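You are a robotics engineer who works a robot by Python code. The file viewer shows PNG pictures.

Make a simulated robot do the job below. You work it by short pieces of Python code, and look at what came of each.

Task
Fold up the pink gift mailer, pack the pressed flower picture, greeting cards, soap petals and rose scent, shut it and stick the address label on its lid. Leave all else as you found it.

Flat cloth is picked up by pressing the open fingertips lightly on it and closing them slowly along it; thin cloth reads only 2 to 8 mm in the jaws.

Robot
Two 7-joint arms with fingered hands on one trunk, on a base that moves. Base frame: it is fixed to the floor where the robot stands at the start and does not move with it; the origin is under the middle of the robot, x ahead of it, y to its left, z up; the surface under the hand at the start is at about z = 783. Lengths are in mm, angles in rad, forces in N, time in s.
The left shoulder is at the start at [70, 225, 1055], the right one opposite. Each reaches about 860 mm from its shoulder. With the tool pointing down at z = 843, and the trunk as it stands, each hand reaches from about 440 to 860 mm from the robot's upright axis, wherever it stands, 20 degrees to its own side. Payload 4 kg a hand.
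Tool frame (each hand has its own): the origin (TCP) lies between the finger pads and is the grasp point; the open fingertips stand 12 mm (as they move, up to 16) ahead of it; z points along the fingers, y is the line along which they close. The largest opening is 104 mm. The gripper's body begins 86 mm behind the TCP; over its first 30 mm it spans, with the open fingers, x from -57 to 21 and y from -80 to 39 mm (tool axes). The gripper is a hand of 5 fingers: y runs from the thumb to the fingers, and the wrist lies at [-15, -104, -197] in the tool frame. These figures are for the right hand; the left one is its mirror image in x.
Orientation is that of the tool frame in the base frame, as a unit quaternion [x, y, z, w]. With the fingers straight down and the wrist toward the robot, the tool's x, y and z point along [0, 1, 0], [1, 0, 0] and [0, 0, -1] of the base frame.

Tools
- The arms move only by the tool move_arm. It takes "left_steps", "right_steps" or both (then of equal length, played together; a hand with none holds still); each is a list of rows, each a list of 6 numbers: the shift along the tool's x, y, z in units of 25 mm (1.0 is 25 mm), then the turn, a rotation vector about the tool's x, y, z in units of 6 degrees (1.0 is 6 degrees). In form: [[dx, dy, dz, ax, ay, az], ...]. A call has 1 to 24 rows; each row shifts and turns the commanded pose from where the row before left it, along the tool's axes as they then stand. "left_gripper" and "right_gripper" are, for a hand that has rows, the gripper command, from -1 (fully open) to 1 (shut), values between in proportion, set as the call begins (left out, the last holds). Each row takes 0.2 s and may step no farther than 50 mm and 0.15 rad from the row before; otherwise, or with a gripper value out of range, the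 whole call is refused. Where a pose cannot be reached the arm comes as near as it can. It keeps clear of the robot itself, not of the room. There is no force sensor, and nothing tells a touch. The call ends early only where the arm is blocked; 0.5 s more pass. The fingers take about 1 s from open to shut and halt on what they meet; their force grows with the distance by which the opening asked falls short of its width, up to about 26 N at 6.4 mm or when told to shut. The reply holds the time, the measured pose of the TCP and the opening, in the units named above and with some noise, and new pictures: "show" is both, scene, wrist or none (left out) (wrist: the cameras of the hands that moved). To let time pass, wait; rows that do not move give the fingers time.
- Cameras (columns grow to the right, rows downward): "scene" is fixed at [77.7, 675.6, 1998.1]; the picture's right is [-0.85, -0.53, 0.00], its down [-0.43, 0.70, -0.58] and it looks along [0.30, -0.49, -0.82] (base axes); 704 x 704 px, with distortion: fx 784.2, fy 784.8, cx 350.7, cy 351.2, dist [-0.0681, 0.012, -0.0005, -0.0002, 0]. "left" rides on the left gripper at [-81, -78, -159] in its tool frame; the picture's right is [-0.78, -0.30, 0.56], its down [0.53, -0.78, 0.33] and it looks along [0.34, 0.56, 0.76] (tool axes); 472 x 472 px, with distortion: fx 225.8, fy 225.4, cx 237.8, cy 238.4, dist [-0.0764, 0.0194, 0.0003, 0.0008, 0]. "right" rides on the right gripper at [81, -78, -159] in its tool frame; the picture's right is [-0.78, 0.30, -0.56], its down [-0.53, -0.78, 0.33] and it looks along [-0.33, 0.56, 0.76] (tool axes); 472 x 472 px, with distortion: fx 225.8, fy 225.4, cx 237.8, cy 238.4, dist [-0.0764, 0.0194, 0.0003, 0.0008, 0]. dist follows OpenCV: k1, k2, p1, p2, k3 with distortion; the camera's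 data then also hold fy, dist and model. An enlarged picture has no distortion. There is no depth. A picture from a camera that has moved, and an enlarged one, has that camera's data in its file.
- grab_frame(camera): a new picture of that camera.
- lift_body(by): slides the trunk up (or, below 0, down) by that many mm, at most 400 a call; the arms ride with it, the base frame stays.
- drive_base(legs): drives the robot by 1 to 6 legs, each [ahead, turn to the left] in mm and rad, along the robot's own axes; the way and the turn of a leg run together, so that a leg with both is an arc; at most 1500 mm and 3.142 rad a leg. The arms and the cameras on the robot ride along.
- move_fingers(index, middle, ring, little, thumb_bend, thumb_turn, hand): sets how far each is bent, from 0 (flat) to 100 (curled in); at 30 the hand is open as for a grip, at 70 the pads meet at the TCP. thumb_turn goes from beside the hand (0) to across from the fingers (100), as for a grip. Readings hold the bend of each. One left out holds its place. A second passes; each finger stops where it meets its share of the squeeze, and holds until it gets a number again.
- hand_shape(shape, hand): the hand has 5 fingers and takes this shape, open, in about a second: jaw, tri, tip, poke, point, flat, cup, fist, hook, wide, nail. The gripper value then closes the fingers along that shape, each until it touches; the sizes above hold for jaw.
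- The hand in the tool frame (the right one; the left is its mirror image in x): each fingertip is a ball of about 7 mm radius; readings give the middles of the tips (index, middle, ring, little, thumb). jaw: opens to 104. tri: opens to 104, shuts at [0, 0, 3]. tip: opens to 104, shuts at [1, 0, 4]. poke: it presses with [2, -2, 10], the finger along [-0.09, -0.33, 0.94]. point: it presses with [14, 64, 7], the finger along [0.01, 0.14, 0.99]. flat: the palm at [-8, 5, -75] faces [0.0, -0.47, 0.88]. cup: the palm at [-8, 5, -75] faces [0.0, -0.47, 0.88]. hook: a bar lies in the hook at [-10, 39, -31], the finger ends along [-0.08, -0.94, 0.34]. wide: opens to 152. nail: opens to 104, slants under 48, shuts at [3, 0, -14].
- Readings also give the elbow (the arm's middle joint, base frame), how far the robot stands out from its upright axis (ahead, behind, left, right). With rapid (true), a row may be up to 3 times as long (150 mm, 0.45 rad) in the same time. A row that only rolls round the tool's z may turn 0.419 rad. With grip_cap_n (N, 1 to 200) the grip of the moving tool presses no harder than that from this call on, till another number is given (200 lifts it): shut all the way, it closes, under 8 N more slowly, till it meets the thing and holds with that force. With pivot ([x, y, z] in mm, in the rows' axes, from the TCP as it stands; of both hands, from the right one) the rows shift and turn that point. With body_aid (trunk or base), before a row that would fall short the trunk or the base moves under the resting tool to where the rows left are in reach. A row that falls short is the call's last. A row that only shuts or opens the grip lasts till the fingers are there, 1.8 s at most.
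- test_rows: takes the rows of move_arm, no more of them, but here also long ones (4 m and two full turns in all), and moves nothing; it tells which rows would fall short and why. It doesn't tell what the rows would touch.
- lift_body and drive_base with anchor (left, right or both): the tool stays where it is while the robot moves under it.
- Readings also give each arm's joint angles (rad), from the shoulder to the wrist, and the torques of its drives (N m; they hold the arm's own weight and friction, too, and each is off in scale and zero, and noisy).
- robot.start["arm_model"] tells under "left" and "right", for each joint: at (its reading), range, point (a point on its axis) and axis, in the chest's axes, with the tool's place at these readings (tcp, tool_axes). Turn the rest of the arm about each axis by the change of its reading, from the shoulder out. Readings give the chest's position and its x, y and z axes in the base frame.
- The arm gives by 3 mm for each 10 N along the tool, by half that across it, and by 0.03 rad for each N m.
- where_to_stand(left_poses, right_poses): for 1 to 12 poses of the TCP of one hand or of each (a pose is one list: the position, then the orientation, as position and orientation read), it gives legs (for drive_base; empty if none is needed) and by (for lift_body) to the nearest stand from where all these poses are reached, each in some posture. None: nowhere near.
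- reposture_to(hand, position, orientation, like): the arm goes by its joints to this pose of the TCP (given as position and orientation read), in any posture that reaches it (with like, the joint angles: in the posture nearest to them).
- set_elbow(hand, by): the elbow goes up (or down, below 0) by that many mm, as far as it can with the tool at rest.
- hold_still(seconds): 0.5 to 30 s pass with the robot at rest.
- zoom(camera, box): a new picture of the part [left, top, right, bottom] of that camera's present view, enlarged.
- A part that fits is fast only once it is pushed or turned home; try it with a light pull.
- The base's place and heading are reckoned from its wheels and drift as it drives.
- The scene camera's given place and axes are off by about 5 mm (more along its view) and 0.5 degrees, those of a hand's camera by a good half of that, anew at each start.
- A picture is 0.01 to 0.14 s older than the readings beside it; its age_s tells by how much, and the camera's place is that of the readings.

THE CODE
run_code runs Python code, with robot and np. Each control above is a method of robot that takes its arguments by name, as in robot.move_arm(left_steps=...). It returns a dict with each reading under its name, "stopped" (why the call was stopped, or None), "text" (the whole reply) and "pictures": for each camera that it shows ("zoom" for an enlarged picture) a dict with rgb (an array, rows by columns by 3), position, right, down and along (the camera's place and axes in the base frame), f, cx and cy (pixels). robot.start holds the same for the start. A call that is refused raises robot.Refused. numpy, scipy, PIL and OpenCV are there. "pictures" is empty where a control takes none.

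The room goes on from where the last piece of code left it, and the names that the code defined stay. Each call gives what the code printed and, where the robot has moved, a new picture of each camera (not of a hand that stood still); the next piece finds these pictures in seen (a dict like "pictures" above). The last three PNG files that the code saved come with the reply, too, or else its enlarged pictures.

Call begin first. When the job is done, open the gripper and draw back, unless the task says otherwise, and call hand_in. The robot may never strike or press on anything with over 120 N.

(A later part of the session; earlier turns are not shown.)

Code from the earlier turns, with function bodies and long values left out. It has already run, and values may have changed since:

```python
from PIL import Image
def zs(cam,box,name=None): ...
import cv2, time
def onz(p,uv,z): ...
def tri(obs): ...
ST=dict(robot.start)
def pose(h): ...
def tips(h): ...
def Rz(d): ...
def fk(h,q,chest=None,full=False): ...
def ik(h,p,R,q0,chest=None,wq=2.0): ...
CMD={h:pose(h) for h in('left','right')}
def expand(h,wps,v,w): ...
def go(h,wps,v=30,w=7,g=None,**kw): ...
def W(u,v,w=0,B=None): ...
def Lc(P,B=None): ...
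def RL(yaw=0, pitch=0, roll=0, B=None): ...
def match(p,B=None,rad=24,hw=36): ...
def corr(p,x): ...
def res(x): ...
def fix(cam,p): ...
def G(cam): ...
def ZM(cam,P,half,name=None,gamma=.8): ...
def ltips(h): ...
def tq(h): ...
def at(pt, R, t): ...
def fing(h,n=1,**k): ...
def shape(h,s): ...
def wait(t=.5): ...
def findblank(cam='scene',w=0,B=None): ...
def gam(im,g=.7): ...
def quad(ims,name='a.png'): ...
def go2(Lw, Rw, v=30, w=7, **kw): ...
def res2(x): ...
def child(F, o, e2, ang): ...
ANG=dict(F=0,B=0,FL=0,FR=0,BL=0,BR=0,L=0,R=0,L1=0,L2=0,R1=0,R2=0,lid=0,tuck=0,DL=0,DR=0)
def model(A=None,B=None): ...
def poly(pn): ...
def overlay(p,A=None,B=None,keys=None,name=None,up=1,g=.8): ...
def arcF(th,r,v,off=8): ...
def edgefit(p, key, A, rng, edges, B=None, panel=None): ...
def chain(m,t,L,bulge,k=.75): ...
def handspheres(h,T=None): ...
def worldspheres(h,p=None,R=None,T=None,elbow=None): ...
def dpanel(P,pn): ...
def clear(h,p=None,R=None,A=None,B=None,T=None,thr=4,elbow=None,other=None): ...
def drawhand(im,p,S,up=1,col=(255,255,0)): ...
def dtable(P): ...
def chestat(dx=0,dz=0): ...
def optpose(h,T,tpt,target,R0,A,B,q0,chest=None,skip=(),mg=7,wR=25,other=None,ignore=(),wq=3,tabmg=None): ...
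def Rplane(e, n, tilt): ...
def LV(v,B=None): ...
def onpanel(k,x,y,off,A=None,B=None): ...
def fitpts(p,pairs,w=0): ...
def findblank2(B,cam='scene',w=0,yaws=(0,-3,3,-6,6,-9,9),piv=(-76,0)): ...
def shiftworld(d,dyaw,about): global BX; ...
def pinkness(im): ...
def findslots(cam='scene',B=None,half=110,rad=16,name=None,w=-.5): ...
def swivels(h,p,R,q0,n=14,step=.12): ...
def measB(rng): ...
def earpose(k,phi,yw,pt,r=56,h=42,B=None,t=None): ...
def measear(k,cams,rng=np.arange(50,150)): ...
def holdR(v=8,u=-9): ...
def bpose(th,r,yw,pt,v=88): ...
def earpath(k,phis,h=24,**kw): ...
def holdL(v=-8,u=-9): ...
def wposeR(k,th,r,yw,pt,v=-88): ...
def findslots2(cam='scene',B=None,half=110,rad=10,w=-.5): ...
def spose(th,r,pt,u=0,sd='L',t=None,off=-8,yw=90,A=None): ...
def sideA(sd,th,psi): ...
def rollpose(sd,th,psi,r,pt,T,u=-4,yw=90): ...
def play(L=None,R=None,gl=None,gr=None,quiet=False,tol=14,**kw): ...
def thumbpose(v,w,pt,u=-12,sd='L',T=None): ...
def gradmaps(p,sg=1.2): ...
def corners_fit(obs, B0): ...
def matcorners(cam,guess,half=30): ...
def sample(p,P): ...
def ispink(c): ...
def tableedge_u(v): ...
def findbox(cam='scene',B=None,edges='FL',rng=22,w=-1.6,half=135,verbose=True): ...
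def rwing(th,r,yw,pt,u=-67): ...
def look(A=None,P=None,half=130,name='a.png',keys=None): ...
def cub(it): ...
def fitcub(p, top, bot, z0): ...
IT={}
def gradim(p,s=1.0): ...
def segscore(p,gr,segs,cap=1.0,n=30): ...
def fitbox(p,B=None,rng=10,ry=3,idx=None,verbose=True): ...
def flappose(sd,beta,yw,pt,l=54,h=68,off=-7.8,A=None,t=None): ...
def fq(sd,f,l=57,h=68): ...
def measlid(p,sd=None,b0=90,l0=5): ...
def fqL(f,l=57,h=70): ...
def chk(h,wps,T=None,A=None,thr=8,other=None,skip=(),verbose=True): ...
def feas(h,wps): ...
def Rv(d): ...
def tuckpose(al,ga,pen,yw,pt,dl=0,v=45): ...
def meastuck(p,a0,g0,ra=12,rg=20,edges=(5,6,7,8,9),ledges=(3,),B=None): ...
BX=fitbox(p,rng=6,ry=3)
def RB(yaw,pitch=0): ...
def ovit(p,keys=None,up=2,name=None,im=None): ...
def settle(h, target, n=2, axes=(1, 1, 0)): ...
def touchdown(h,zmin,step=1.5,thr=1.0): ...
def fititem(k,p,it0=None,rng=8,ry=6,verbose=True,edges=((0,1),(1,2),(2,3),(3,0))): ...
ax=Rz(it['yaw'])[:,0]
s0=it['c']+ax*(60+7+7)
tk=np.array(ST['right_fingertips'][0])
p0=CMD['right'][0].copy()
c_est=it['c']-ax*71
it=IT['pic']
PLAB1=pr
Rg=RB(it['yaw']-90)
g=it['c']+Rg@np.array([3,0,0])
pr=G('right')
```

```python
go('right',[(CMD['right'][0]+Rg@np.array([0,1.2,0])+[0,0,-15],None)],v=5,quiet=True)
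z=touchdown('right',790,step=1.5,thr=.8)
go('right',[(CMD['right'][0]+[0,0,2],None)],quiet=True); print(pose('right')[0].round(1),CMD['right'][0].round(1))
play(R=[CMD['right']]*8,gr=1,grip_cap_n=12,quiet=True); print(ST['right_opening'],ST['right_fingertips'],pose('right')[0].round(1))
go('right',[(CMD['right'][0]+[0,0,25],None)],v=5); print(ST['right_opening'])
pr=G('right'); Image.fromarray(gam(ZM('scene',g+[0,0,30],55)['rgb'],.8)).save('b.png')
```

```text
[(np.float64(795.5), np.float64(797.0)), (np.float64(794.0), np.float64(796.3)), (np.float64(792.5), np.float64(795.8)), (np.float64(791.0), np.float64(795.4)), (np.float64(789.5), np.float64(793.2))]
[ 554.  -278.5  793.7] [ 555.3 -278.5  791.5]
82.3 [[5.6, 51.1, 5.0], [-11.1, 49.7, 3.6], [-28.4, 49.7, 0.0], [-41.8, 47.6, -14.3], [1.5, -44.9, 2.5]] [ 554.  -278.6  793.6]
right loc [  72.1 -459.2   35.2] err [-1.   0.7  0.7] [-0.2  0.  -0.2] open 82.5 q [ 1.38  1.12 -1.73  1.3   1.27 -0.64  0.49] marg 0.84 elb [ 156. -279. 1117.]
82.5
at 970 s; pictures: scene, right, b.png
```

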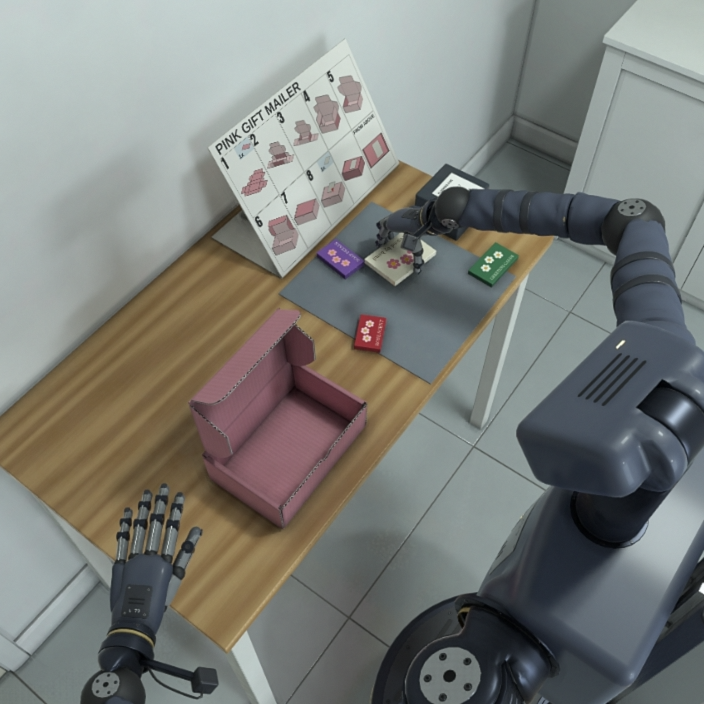

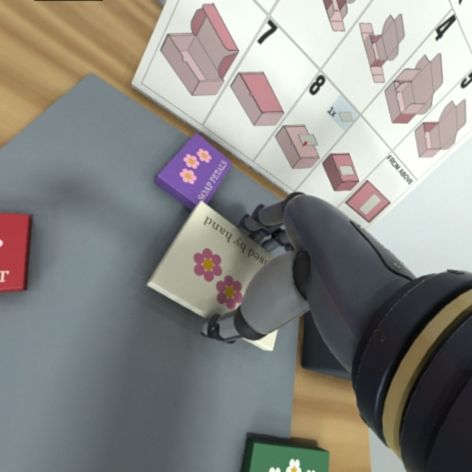

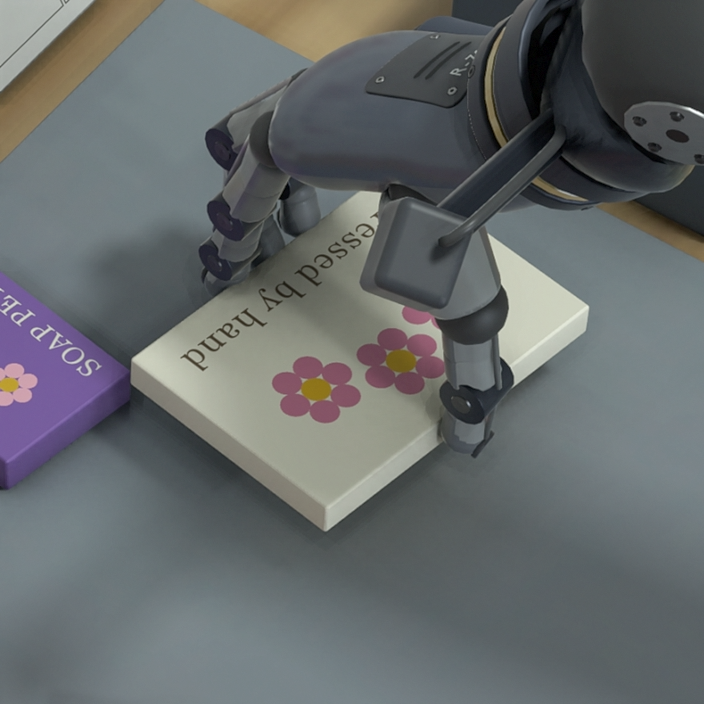

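```python
def inhand(k,dz,edges=((0,1),(1,2),(3,0)),name='a.png'):
    p=G('right'); P,R=pose('right'); it=IT[k]
    o=fititem(k,p,{**it,'c':np.array([it['c'][0],it['c'][1],P[2]-dz])},rng=6,ry=6,edges=edges)
    sv=IT[k]; IT[k]=o; ovit(p,[k],name=name); IT[k]=sv
    return dict(t=R.T@(o['c']-P),M=R.T@Rz(o['yaw']),k=k)
def placepose(H,u,v,w,yaw):
    # item centre-bottom at (u,v,w), its long axis at yaw (box frame); hand upright
    R=Rz(BX['yaw']+yaw)@H['M'].T; a=np.degrees(np.arctan2(R[1,1],R[0,1])); R=RB(a)
    return W(u,v,w)-R@H['t'],R
def itemclear(H,p,R,thr=12):
    it=IT[H['k']]; pts=np.array([[x*it['L']/2,y*it['W']/2,z] for x in np.linspace(-1,1,9) for y in np.linspace(-1,1,7) for z in (0,it['H']) if abs(x)==1 or abs(y)==1])
    P=p+(H['t']+pts@H['M'].T)@R.T
    return {k:round(float(dpanel(P,pn).min()),1) for k,pn in model().items() if k!='base' and dpanel(P,pn).min()<thr}
H=inhand('pic',11.6); print(H['t'].round(1))
pp,Rp=placepose(H,-2,-27,0,90); print(Lc(pp).round(1))
def inpath(pp,Rp):
    v=Lc(pp)[1]; f=lambda du,dv,w:(pp+Rz(BX['yaw'])@np.array([du,dv,0])+[0,0,w-(pp[2]-782)],Rp)
    return [f(-72,-200-v,122),f(-72,0,122),f(-2,0,112),f(0,0,70)]
wp=[(CMD['right'][0]+[-10,0,85],None)]+inpath(pp,Rp)+[(pp+[0,0,3],Rp)]
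chk('right',wp,thr=10,skip=('table','base'),other=worldspheres('left'))
worst={}
for p_,R_ in expand('right',wp,10,5):
    for k,d in itemclear(H,p_,R_).items(): worst[k]=min(d,worst.get(k,99))
print(worst)
```

```text
pic shift [ 2.5 -0.4 -1.8] [ 556.  -281.5  805.6] 76.8 [1.4 0.6 1. ]
[-3.3  2.4 11.6]
[ -4.5 -23.8  11.6]
right n 63 margin 0.21 ikerr 0.0 q_end [ 1.32  0.48 -1.76  1.83  0.6  -1.25  1.53] {}
{}
at 970 s; pictures: a.png
```

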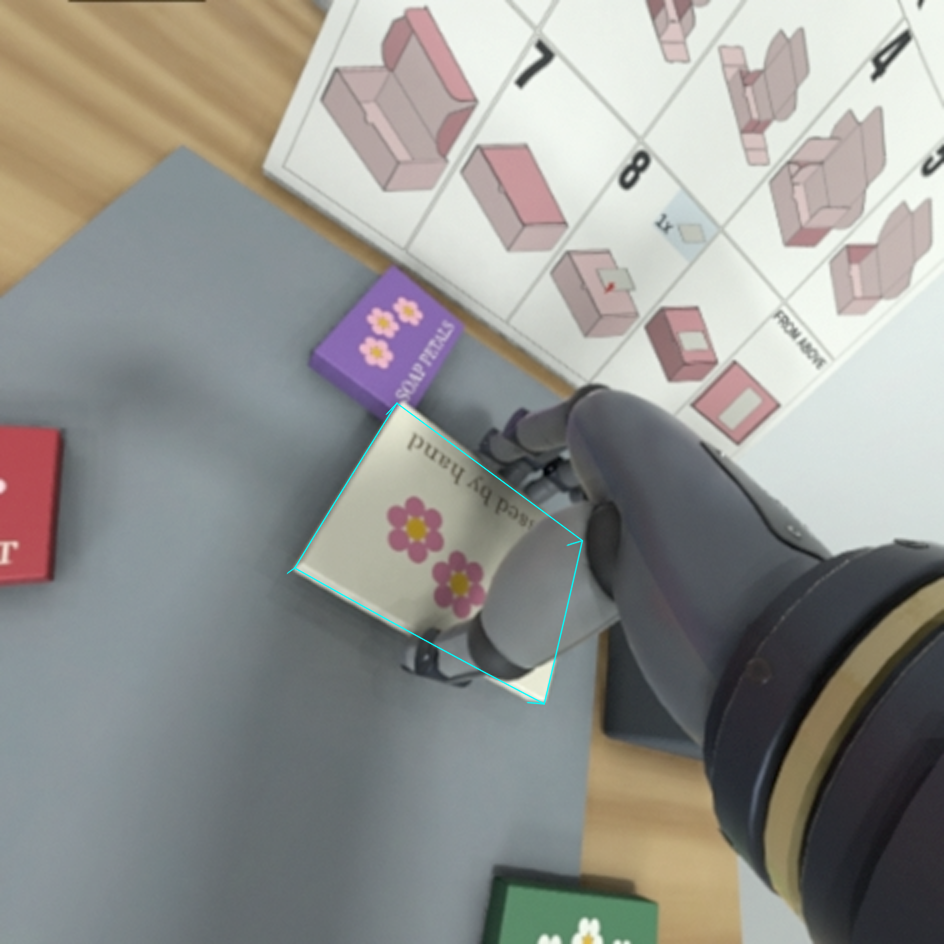

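```python
go('right',wp[:-1],v=16,w=4); print(ST['right_opening'])
_=look(ANG,P=W(0,0,60),keys=['base','F','R1','L1','DR','DL','B'])
```

```text
right loc [ -4.7 -23.6  69.3] err [-0.2  0.1 -0.7] [-0.1  0.1 -0.1] open 82.3 q [ 1.37  0.5  -1.67  1.89  0.7  -1.34  1.47] marg 0.62 elb [ 304. -145. 1089.]
82.3
at 979 s; pictures: scene, right, a.png
```

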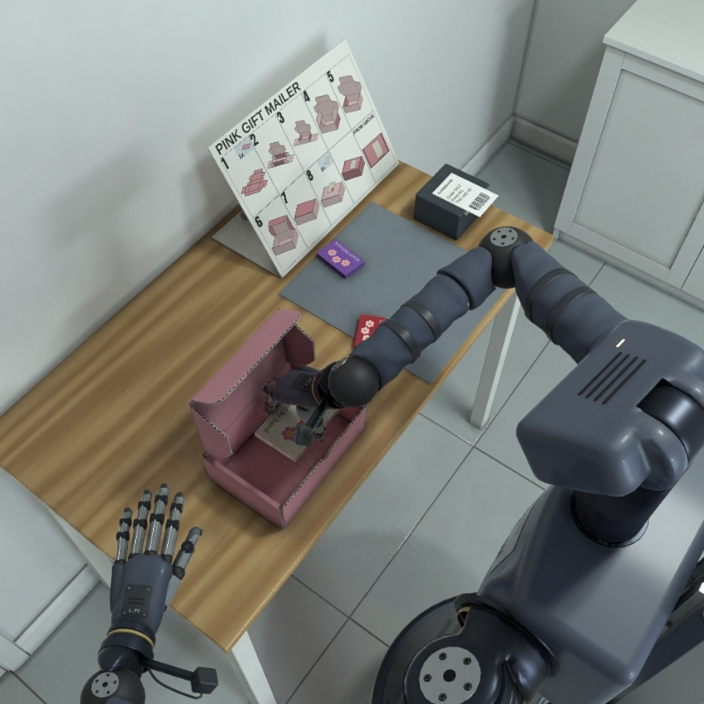

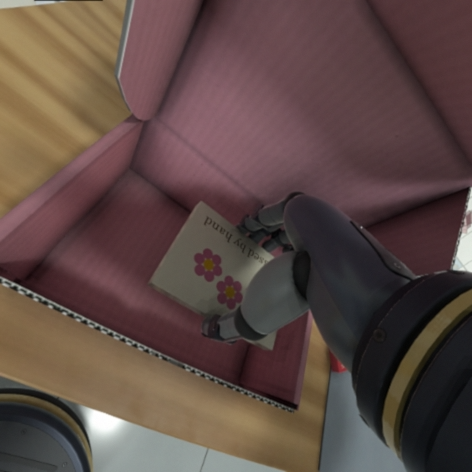

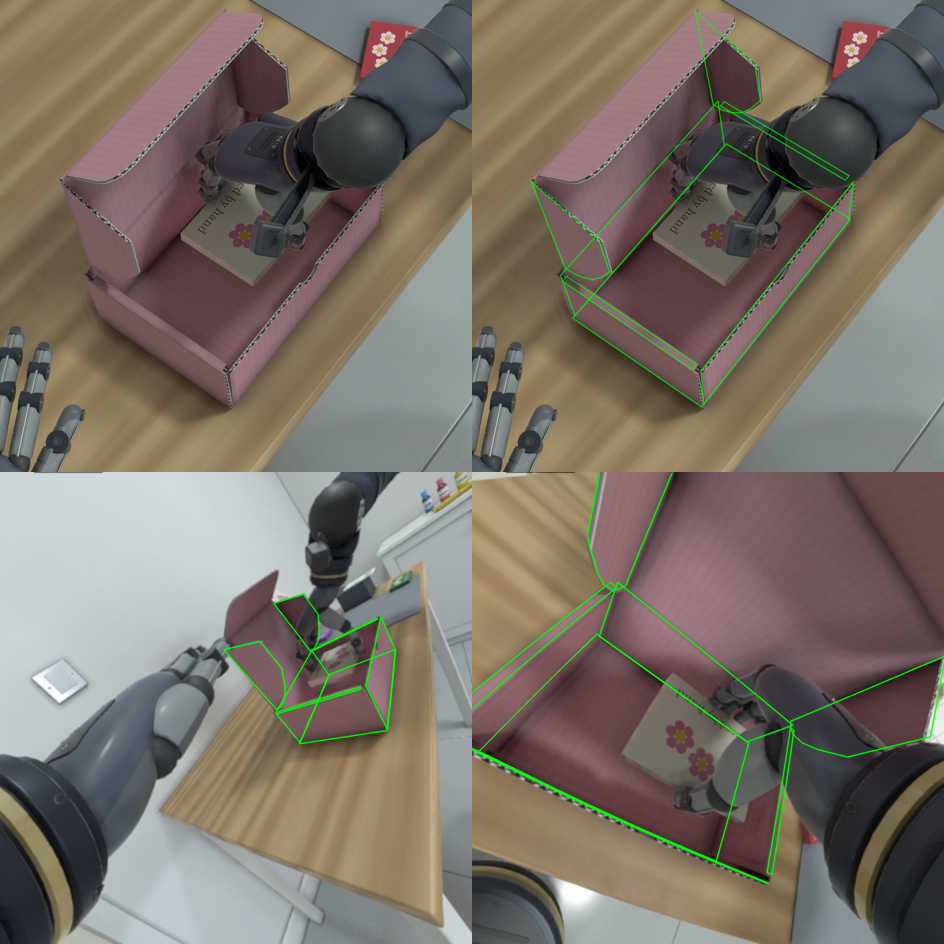

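```python
def gval(o): return float(np.clip(1-2*o/104,-1,1))
go('right',[(pp+[0,0,6],Rp)],v=8,quiet=True)
z=touchdown('right',pp[2]-5,step=1.5,thr=1.2)
play(R=[CMD['right']]*6,gr=gval(95),quiet=True); print(ST['right_opening'],ltips('right').round(1)[[0,1,2,4]])
print(clear('right',thr=10))
go('right',[(CMD['right'][0]+[0,0,25],None)],v=5,quiet=True)
ip=inpath(pp,Rp); go('right',[ip[3],ip[2],ip[1]],v=12)
IT['pic']={**IT['pic'],'c':W(-2,-27,0),'yaw':BX['yaw']+90}
s=ZM('scene',W(0,0,30),100); pr=G('right'); IT['pic']=fititem('pic',pr,rng=6,ry=4); print(Lc(IT['pic']['c']).round(1)); _=ovit(pr,['pic'],name='a.png')
```

```text
[(np.float64(798.1), np.float64(797.6)), (np.float64(796.6), np.float64(796.3)), (np.float64(795.1), np.float64(795.0)), (np.float64(793.6), np.float64(794.8)), (np.float64(792.1), np.float64(795.1))]
96.5 [[ 49.6 -15.6   9. ]
 [ 52.2 -31.9   9.7]
 [ 50.2 -49.4  13.6]
 [-59.9 -23.   10.3]]
{'indexT-base': 2.0, 'middleT-base': 2.7, 'thumbT-base': 3.3, 'indexT-table': 3.6, 'middleT-table': 4.3, 'thumbT-table': 4.9, 'ringT-base': 6.6, 'thumb2-F': 7.8, 'ringT-table': 8.2, 'thumbT-F': 8.3, 'middle2-B': 8.5, 'middleT-B': 9.0}
right loc [-78.1 -22.2 121.3] err [-1.5  1.7 -0.7] [-0.2  0.  -0.1] open 95.5 q [ 1.46  0.54 -1.63  2.18  0.78 -1.55  1.61] marg 0.33 elb [ 300. -155. 1117.]
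pic shift [-0.3 -0.2 -0.3] [503.8 157.6 782. ] 86.5 [1.4 1.  1.5 1.2]
[ -2.3 -27.2   0. ]
at 990 s; pictures: scene, right, a.png
```

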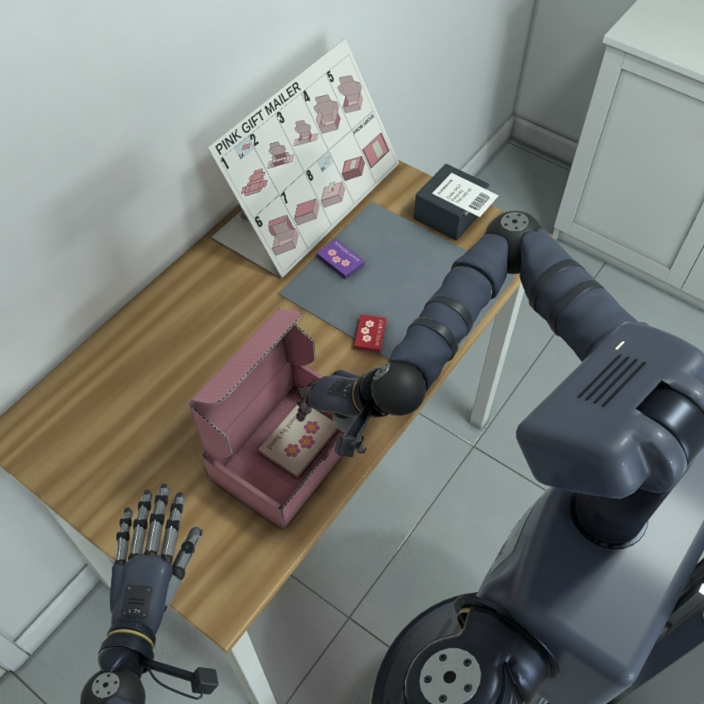

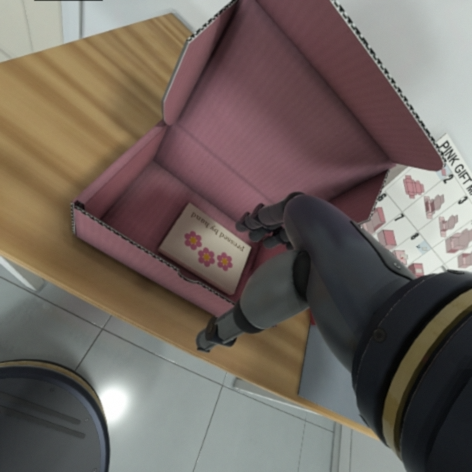

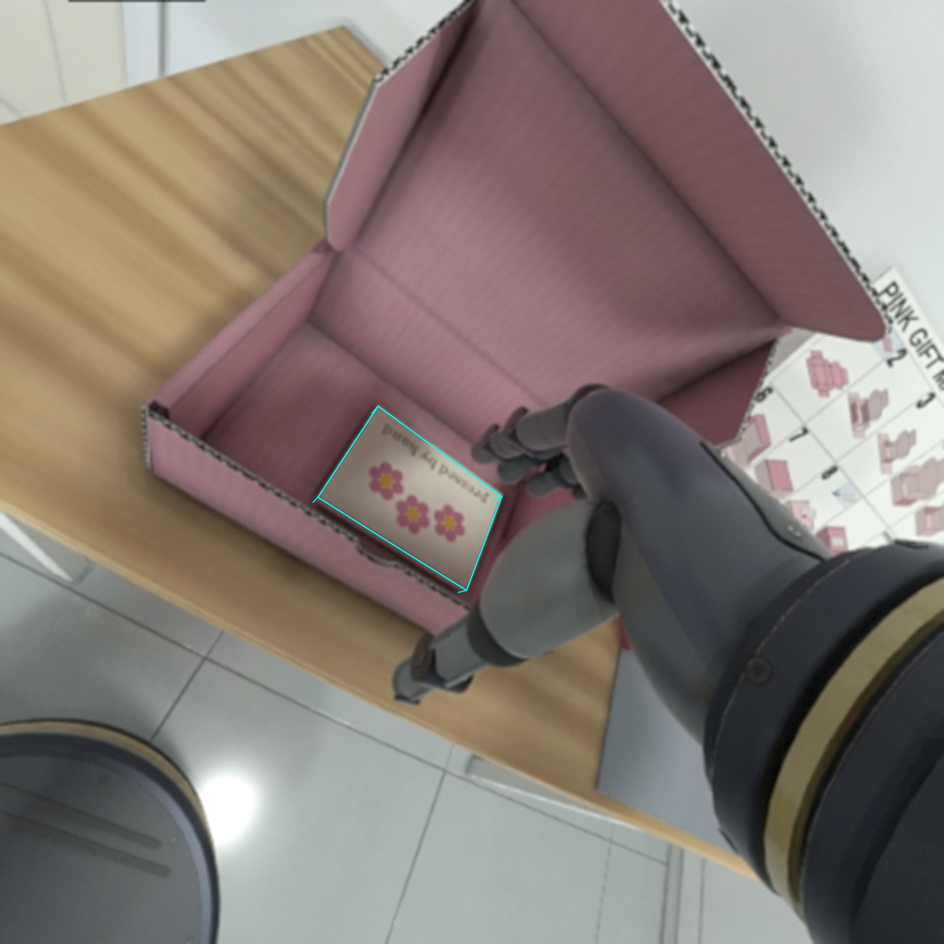

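```python
ZD=fix('scene',zs('scene',[405,150,505,250])); Image.fromarray(gam(ZD['rgb'],.6)).save('a.png')
im=cv2.resize(gam(PLAB1['rgb'],.7)[290:420,240:370],None,fx=6,fy=6,interpolation=cv2.INTER_CUBIC); Image.fromarray(im).save('b.png')
```

```text
at 990 s; pictures: a.png, b.png
```

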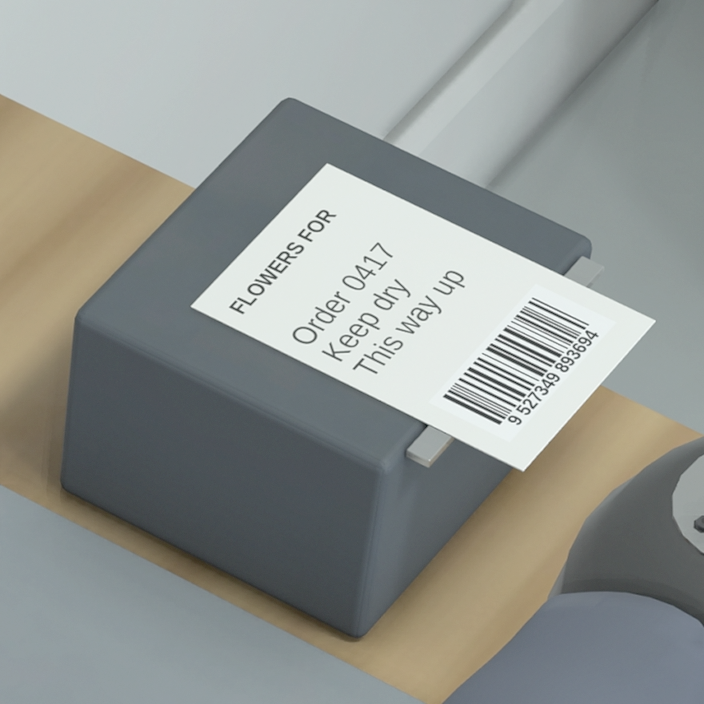

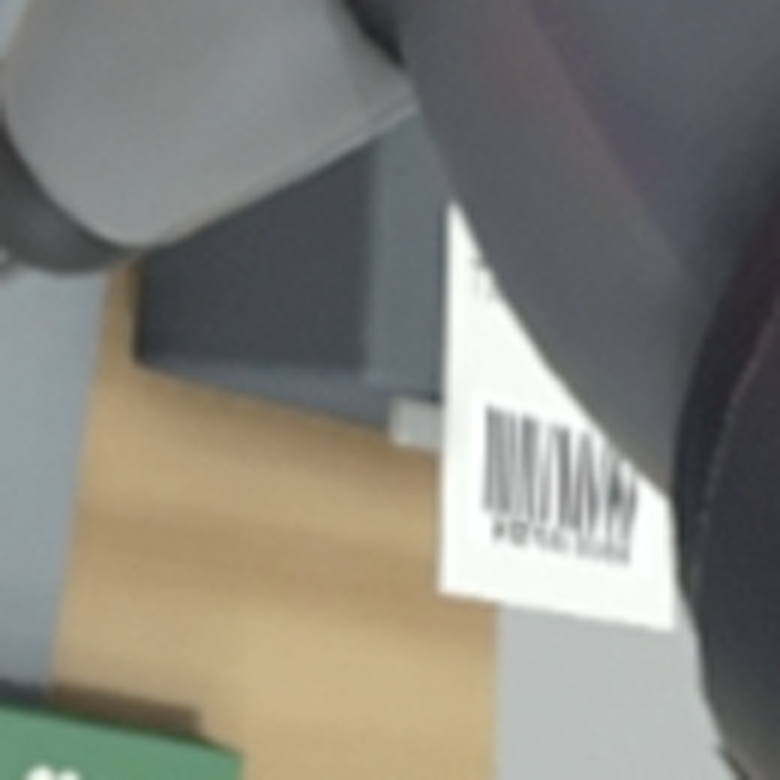

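```python
px=lambda x,y:(240+(x+.5)/6-.5,290+(y+.5)/6-.5)
A1,e1=tri([(ZD,(524,470)),(PLAB1,px(440,592))]); A2,e2=tri([(ZD,(656,321)),(PLAB1,px(673,630))]); print(A1.round(1),e1,A2.round(1),e2)
zl=(A1[2]+A2[2])/2
C=onz(ZD,[(524,470),(656,321),(327,163),(191,306)],zl); print(C.round(1),[round(np.linalg.norm(C[i]-C[(i+1)%4]),1) for i in range(4)])
DI,e=fitcub(ZD,np.array([(288,95),(595,241),(386,474),(73,317)],float),{2:(358,642),3:(60,488)},780.4); print(DI,e)
print(onz(ZD,[(407,452),(429,462),(604,267),(584,257)],zl-1).round(1))
IT['disp']=DI
```

```text
[ 455.6 -429.5  851.9] [0.20796217604088882, 0.20796217604080286] [ 449.9 -505.1  852.8] [0.6307776506988314, 0.6307776506989904]
[[ 455.3 -428.9  852.4]
 [ 449.5 -504.8  852.4]
 [ 564.  -514.   852.4]
 [ 569.6 -437.6  852.4]] [np.float64(76.1), np.float64(114.9), np.float64(76.5), np.float64(114.6)]
{'c': array([ 538.739, -471.508,  780.4  ]), 'yaw': np.float64(85.67215908689704), 'L': np.float64(119.78353876067929), 'W': np.float64(108.43071617644759), 'H': np.float64(71.00931545500234)} 2.1858145036338215
[[ 487.8 -418.4  851.4]
 [ 480.5 -418.2  851.4]
 [ 473.1 -518.4  851.4]
 [ 480.  -519.2  851.4]]
at 990 s; pictures: none, as the robot has not moved
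```

```python
LAB=dict(c=C.mean(0),yaw=np.degrees(np.arctan2(*(C[3]-C[0]+C[2]-C[1])[1::-1])),L=115,W=76,H=.3); print(LAB)
def dcub(P,it):
    Q=(P-it['c']-[0,0,it['H']/2])@Rz(it['yaw']); d=np.abs(Q)-[it['L']/2,it['W']/2,it['H']/2]
    return np.linalg.norm(np.maximum(d,0),axis=1)+np.minimum(d.max(1),0)
def clr2(h,wps,objs,T=None,thr=25):
    q=np.array(ST[h+'_joint angles']); worst={}
    for p,R in expand(h,wps,8,5):
        q,e=ik(h,p,R,q); J=fk(h,q,None,True)[2]; P,r,nm=worldspheres(h,p,R,T,J[3])
        for k,o in objs.items():
            d=dcub(P,o)-r; i=int(np.argmin(d))
            if d[i]<min(thr,worst.get(k,(99,))[0]): worst[k]=(round(float(d[i]),1),str(nm[i]))
    return worst
play(R=[CMD['right']]*4,gr=gval(74),quiet=True); print(ST['right_opening'])
it=IT['cards']; Rg=RB(it['yaw']-90); g=it['c']+Rg@np.array([20,0,0])
wp=[(W(-80,-230,125),RL(0,0)),(g+[0,25,110],Rg),(g+[0,0,70],Rg),(g+[0,0,30],Rg)]
chk('right',wp,thr=12); print(clr2('right',wp+[(g+[0,0,11],Rg)],dict(label=LAB,disp=DI,scent=IT['scent']),thr=40))
go('right',wp[:2],v=22)
pr=G('right'); IT['cards']=fititem('cards',pr,rng=6,ry=4); _=ovit(pr,name='a.png')
```

```text
{'c': array([ 509.614, -471.305,  852.353]), 'yaw': np.float64(-4.494505189613629), 'L': 115, 'W': 76, 'H': 0.3}
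73.4
right n 51 margin 0.2 ikerr 0.0 q_end [ 1.37  1.57 -1.81  1.52  1.6  -0.49 -0.01] {}
{'label': (18.3, 'littleT'), 'disp': (34.9, 'middle1')}
right loc [ -81.6 -530.   110.6] err [ 1.5 -0.6  0.6] [-0.3 -0.2  0.1] open 73.4 q [ 1.39  1.65 -1.59  1.69  1.48 -0.73  0.12] marg 0.82 elb [ -12. -304. 1154.]
cards shift [ 5.5  6.6 -4.8] [ 398.4 -377.8  782. ] 77.7 [0.9 0.7 0.4 0.7]
at 997 s; pictures: scene, right, a.png
```

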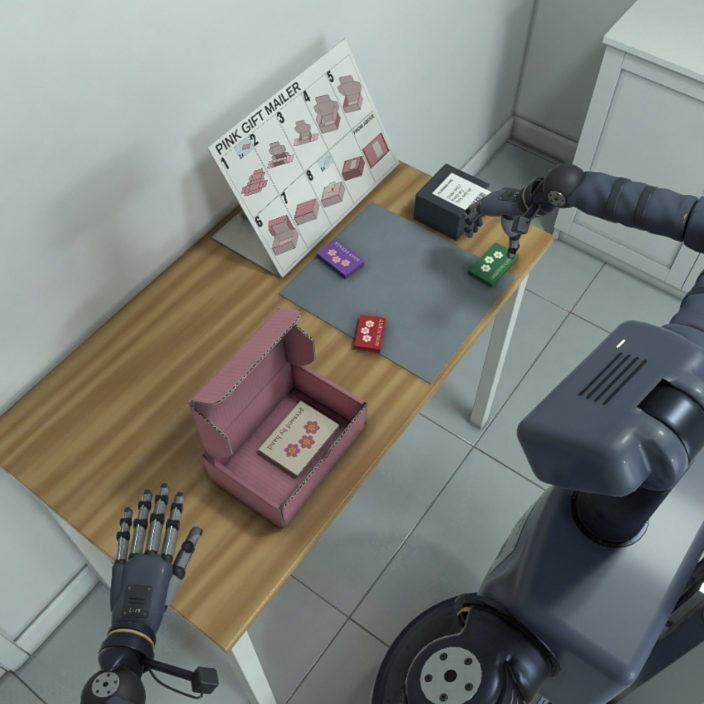

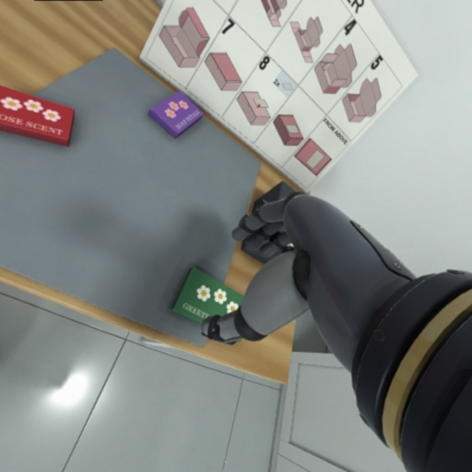

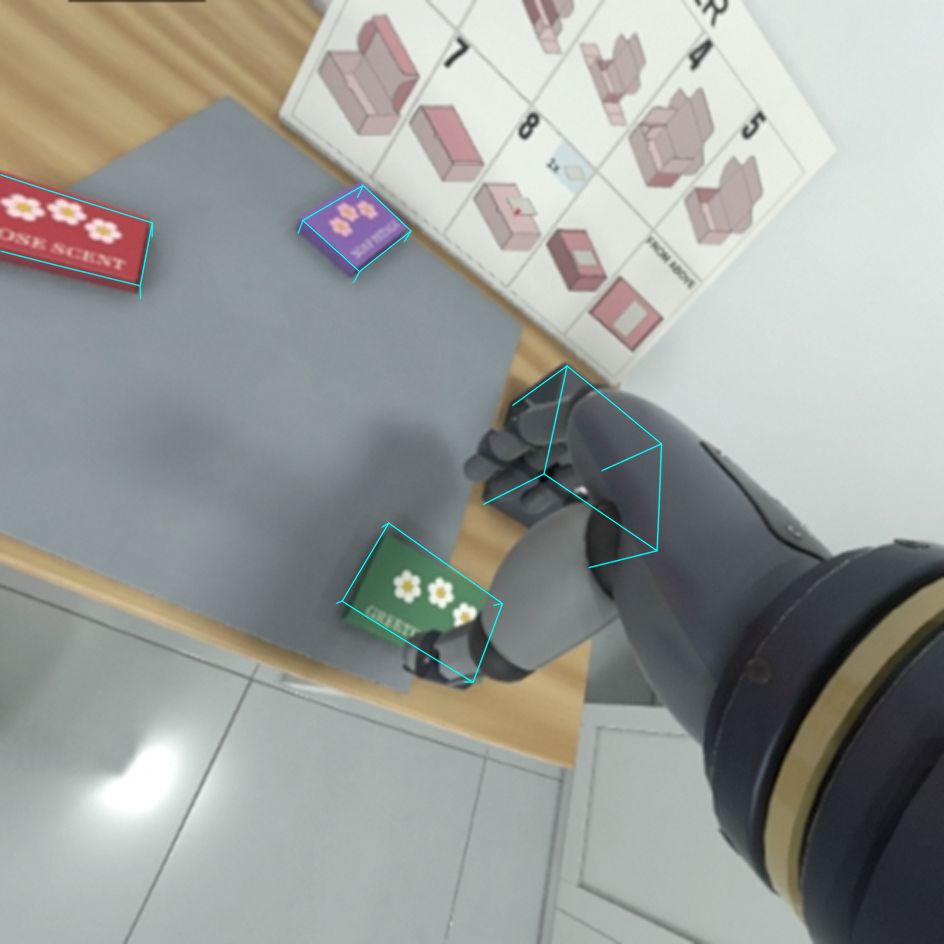

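```python
IT['cards']=it
go('right',wp[2:],v=12); print(settle('right',g+[0,0,30]))
pr=G('right'); _=ovit(pr,['cards'],name='a.png')
s=ZM('scene',it['c']+[20,0,30],55); _=ovit(s,['cards'],up=1,name='b.png')
```

```text
right loc [ -82.1 -554.3   31.7] err [-0.3  0.2  1.7] [-0.2 -0.1 -0. ] open 73.4 q [ 1.25  1.57 -1.69  1.53  1.59 -0.48 -0.  ] marg 0.87 elb [  13. -308. 1147.]
[-0.3  0.2  1.7]
at 999 s; pictures: scene, right, a.png, b.png
```

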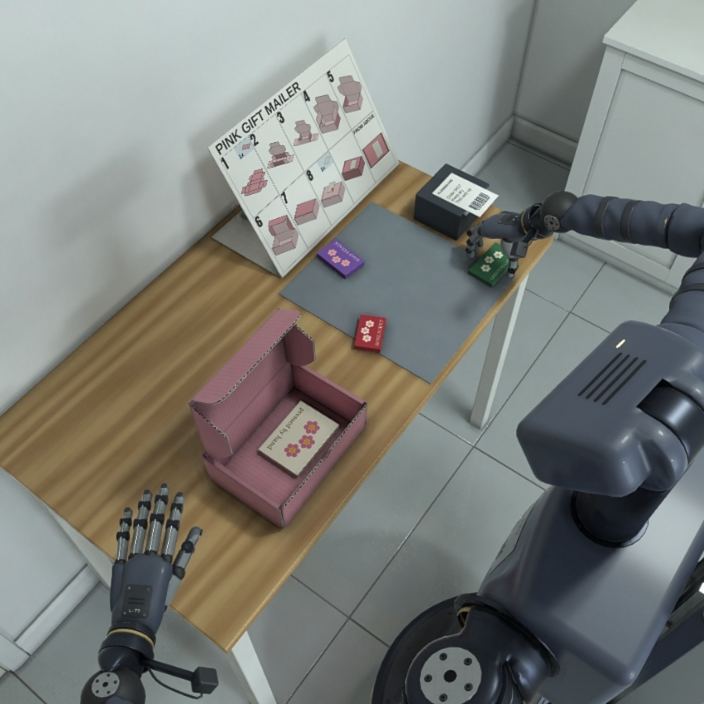

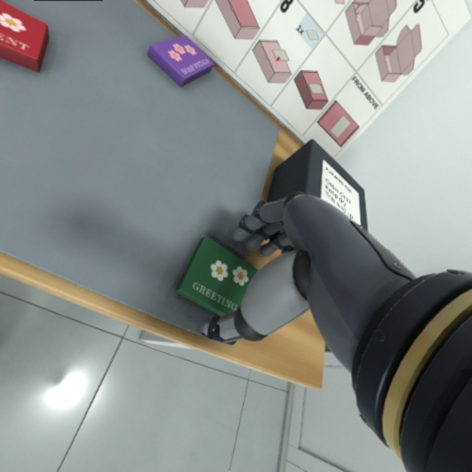

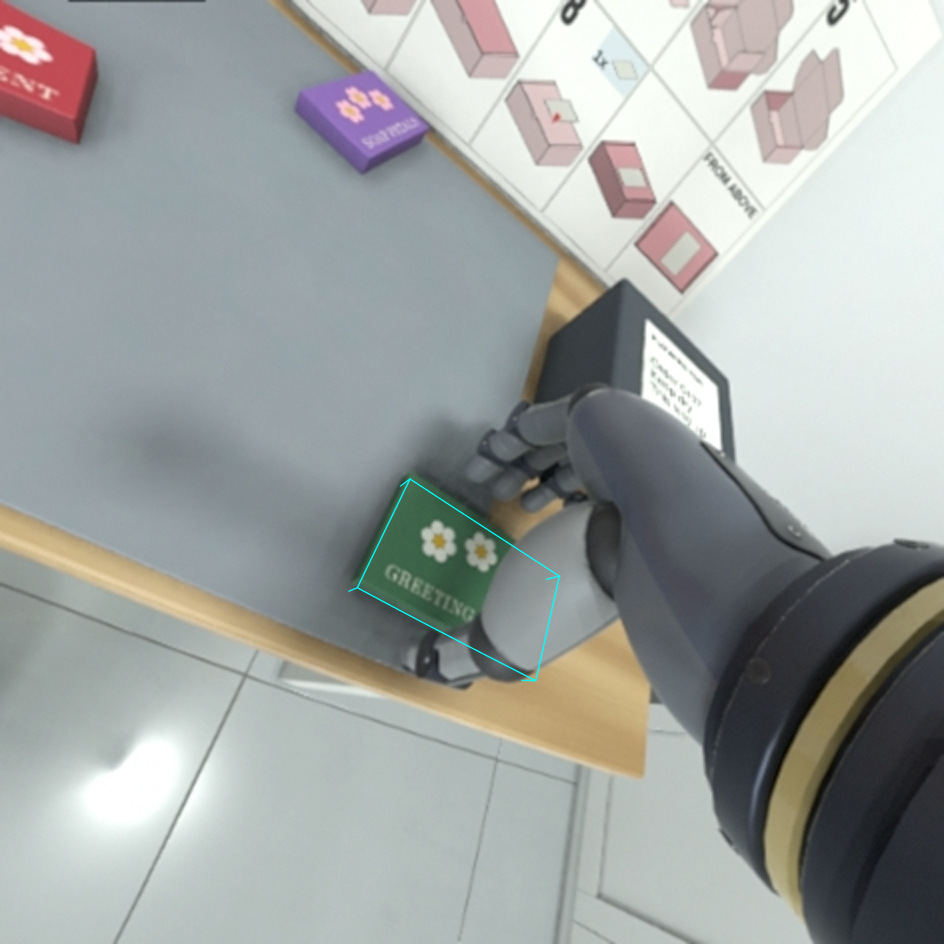

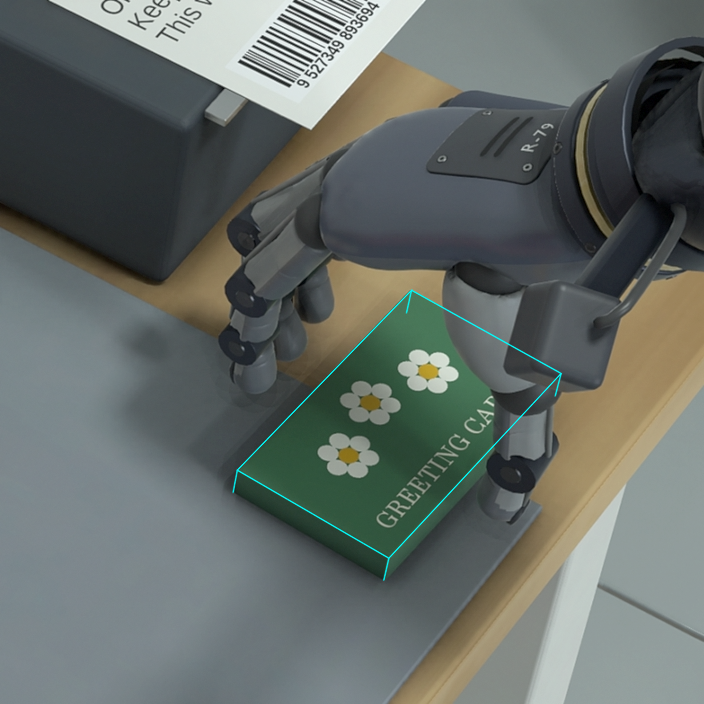

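```python
def grab(k,zmin=788.5):
    go('right',[(np.r_[CMD['right'][0][:2],797.5],None)],v=5,quiet=True)
    z=touchdown('right',zmin,step=1.5,thr=1.2)
    go('right',[(CMD['right'][0]+[0,0,2],None)],quiet=True)
    play(R=[CMD['right']]*8,gr=1,grip_cap_n=12,quiet=True); zg=pose('right')[0][2]; print('open',ST['right_opening'],ST['right_fingertips'],'z',zg.round(1))
    go('right',[(CMD['right'][0]+[0,0,22],None)],v=5,quiet=True); print('after lift',ST['right_opening'])
    Image.fromarray(gam(ZM('scene',pose('right')[0],55)['rgb'],.8)).save('b.png')
    return zg-782
dz=grab('cards'); H=inhand('cards',dz); print(H['t'].round(1))
```

```text
[(np.float64(796.0), np.float64(797.8)), (np.float64(794.5), np.float64(795.5)), (np.float64(793.0), np.float64(794.7)), (np.float64(791.5), np.float64(794.5))]
open 50.7 [[5.9, 31.9, 4.2], [-11.0, 31.8, 3.3], [-26.7, 32.9, -0.5], [-43.0, 28.1, -11.5], [1.3, -34.2, 2.6]] z 795.2
after lift 50.1
cards shift [-1.   2.9 -1.1] [ 391.9 -381.5  803.2] 81.3 [0.7 0.6 0.8]
[-18.1  -0.6  13.3]
at 1007 s; pictures: scene, right, b.png, a.png
```

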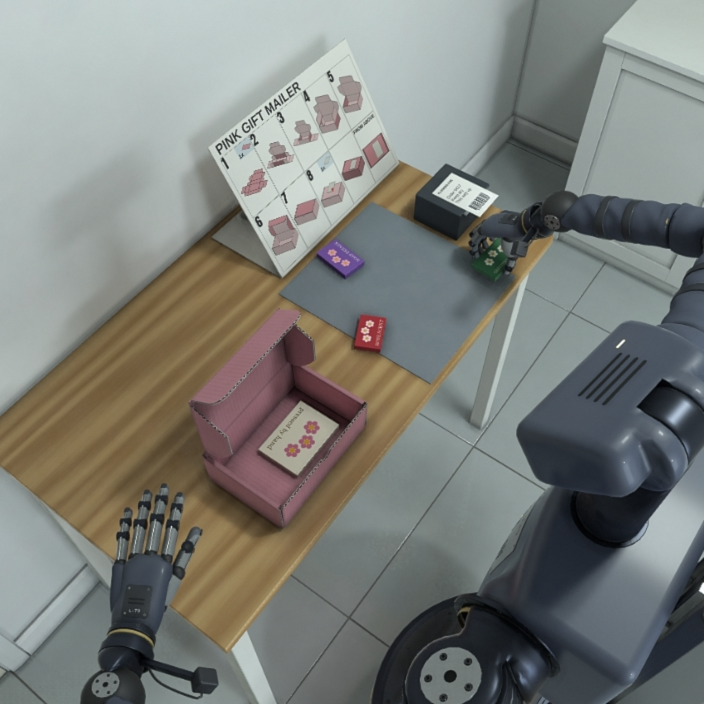

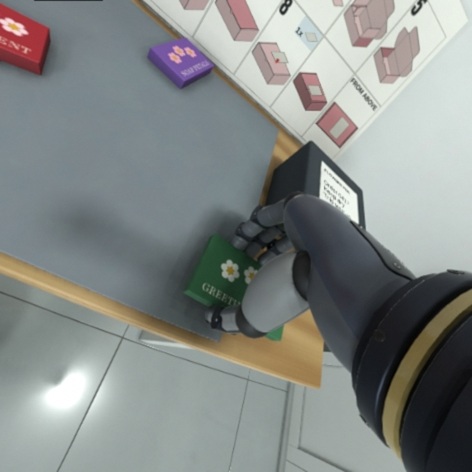

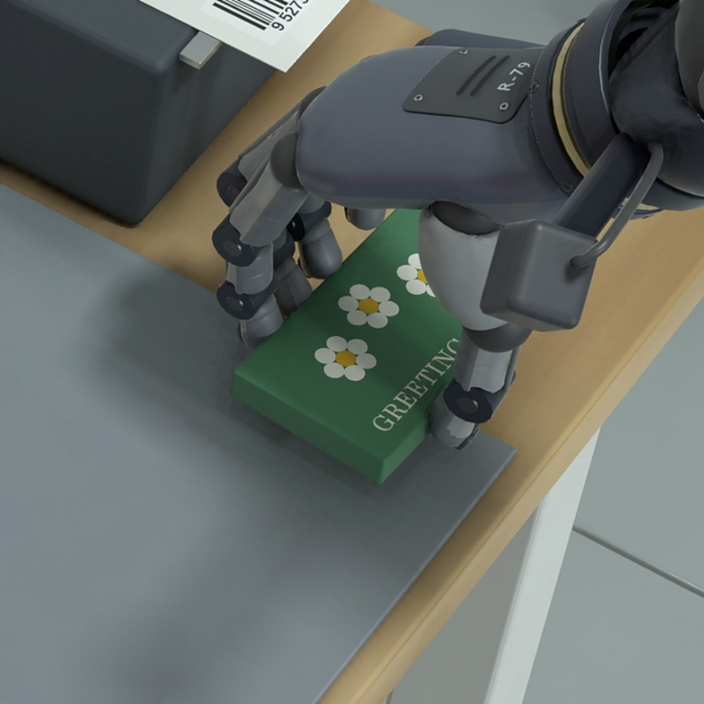

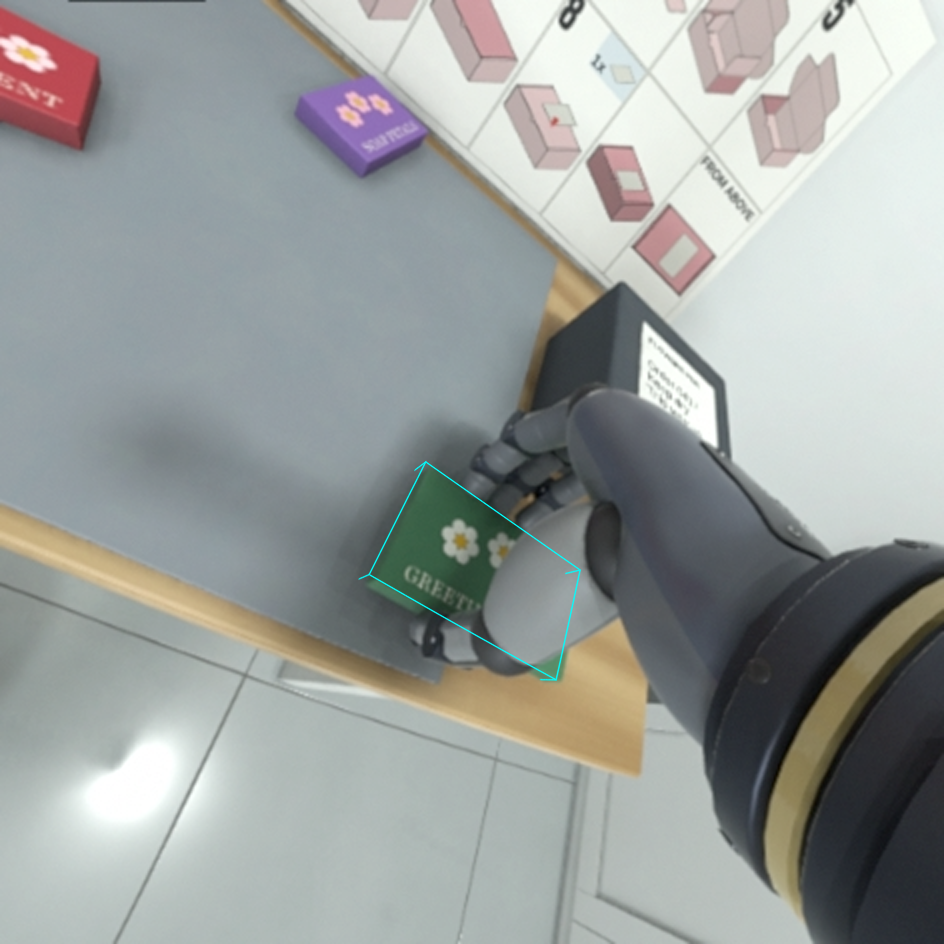

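```python
P,R=pose('right')
zr=ZM('right',P+[0,0,-5],75,'a.png',.7); zsx=ZM('scene',P+[0,0,-5],35,'b.png',.7)
zl_=None
print(ST['right_opening'])
```

```text
50.1
at 1007 s; pictures: a.png, b.png
```

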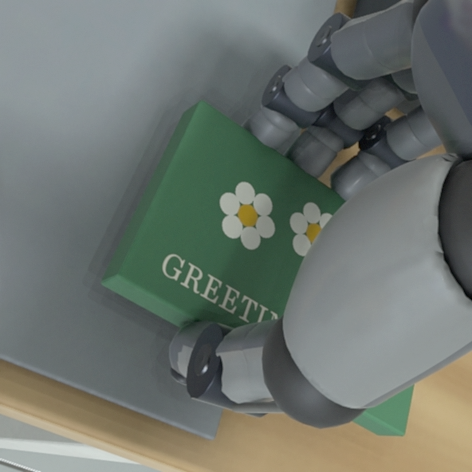

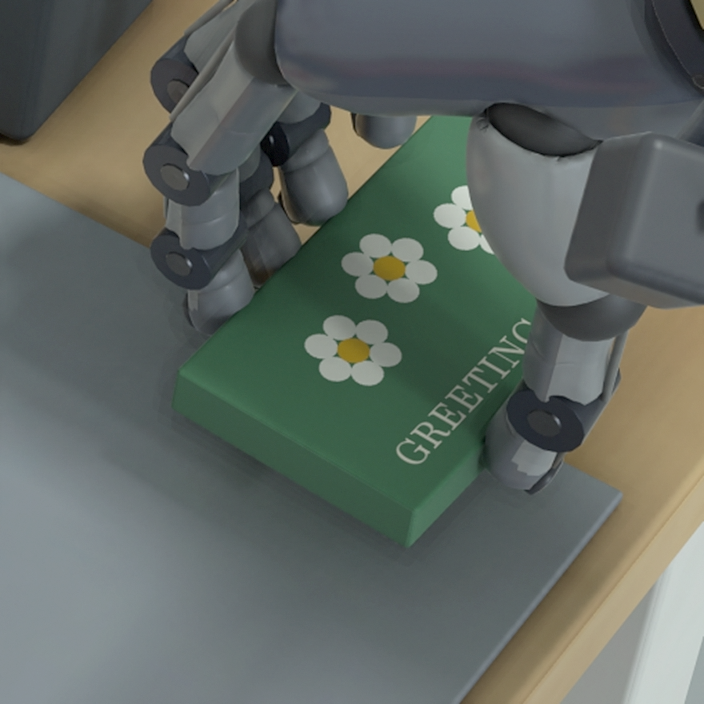

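```python
for a,b in [((414,508),(119,272)),((178,375),(205,99))]:
    X,e=tri([(zsx,a),(zr,b)]); print((R.T@(X-P)).round(1),np.round(e,1))
pp,Rp=placepose(H,-2,-32,11.5,90); print(Lc(pp).round(1))
wp=[(CMD['right'][0]+[-8,25,15],None),(CMD['right'][0]+[-8,50,95],None)]+inpath(pp,Rp)+[(pp+[0,0,3],Rp)]
chk('right',wp,thr=10,skip=('table','base')); print(clr2('right',wp,dict(label=LAB,disp=DI,scent=IT['scent']),thr=30))
go('right',wp[:-1],v=15,w=4); print(ST['right_opening'])
_=look(ANG,P=W(0,0,60),keys=['base','F','R1','L1','DR','DL','B'])
```

```text
[ 29.3 -30.2  -0.3] [1.5 1.5]
[29.1 25.3 -0.7] [1.9 1.9]
[ -1.8 -13.9  24.8]
right n 66 margin 0.22 ikerr 0.0 q_end [ 1.24  0.46 -1.62  1.82  0.58 -1.33  1.45] {}
{}
right loc [ -0.8 -13.8  70.2] err [ 1.  -0.   0.2] [-0.2  0.   0.1] open 50.1 q [ 1.26  0.47 -1.51  1.88  0.64 -1.44  1.38] marg 0.57 elb [ 300. -137. 1057.]
50.1
at 1018 s; pictures: scene, right, a.png
```

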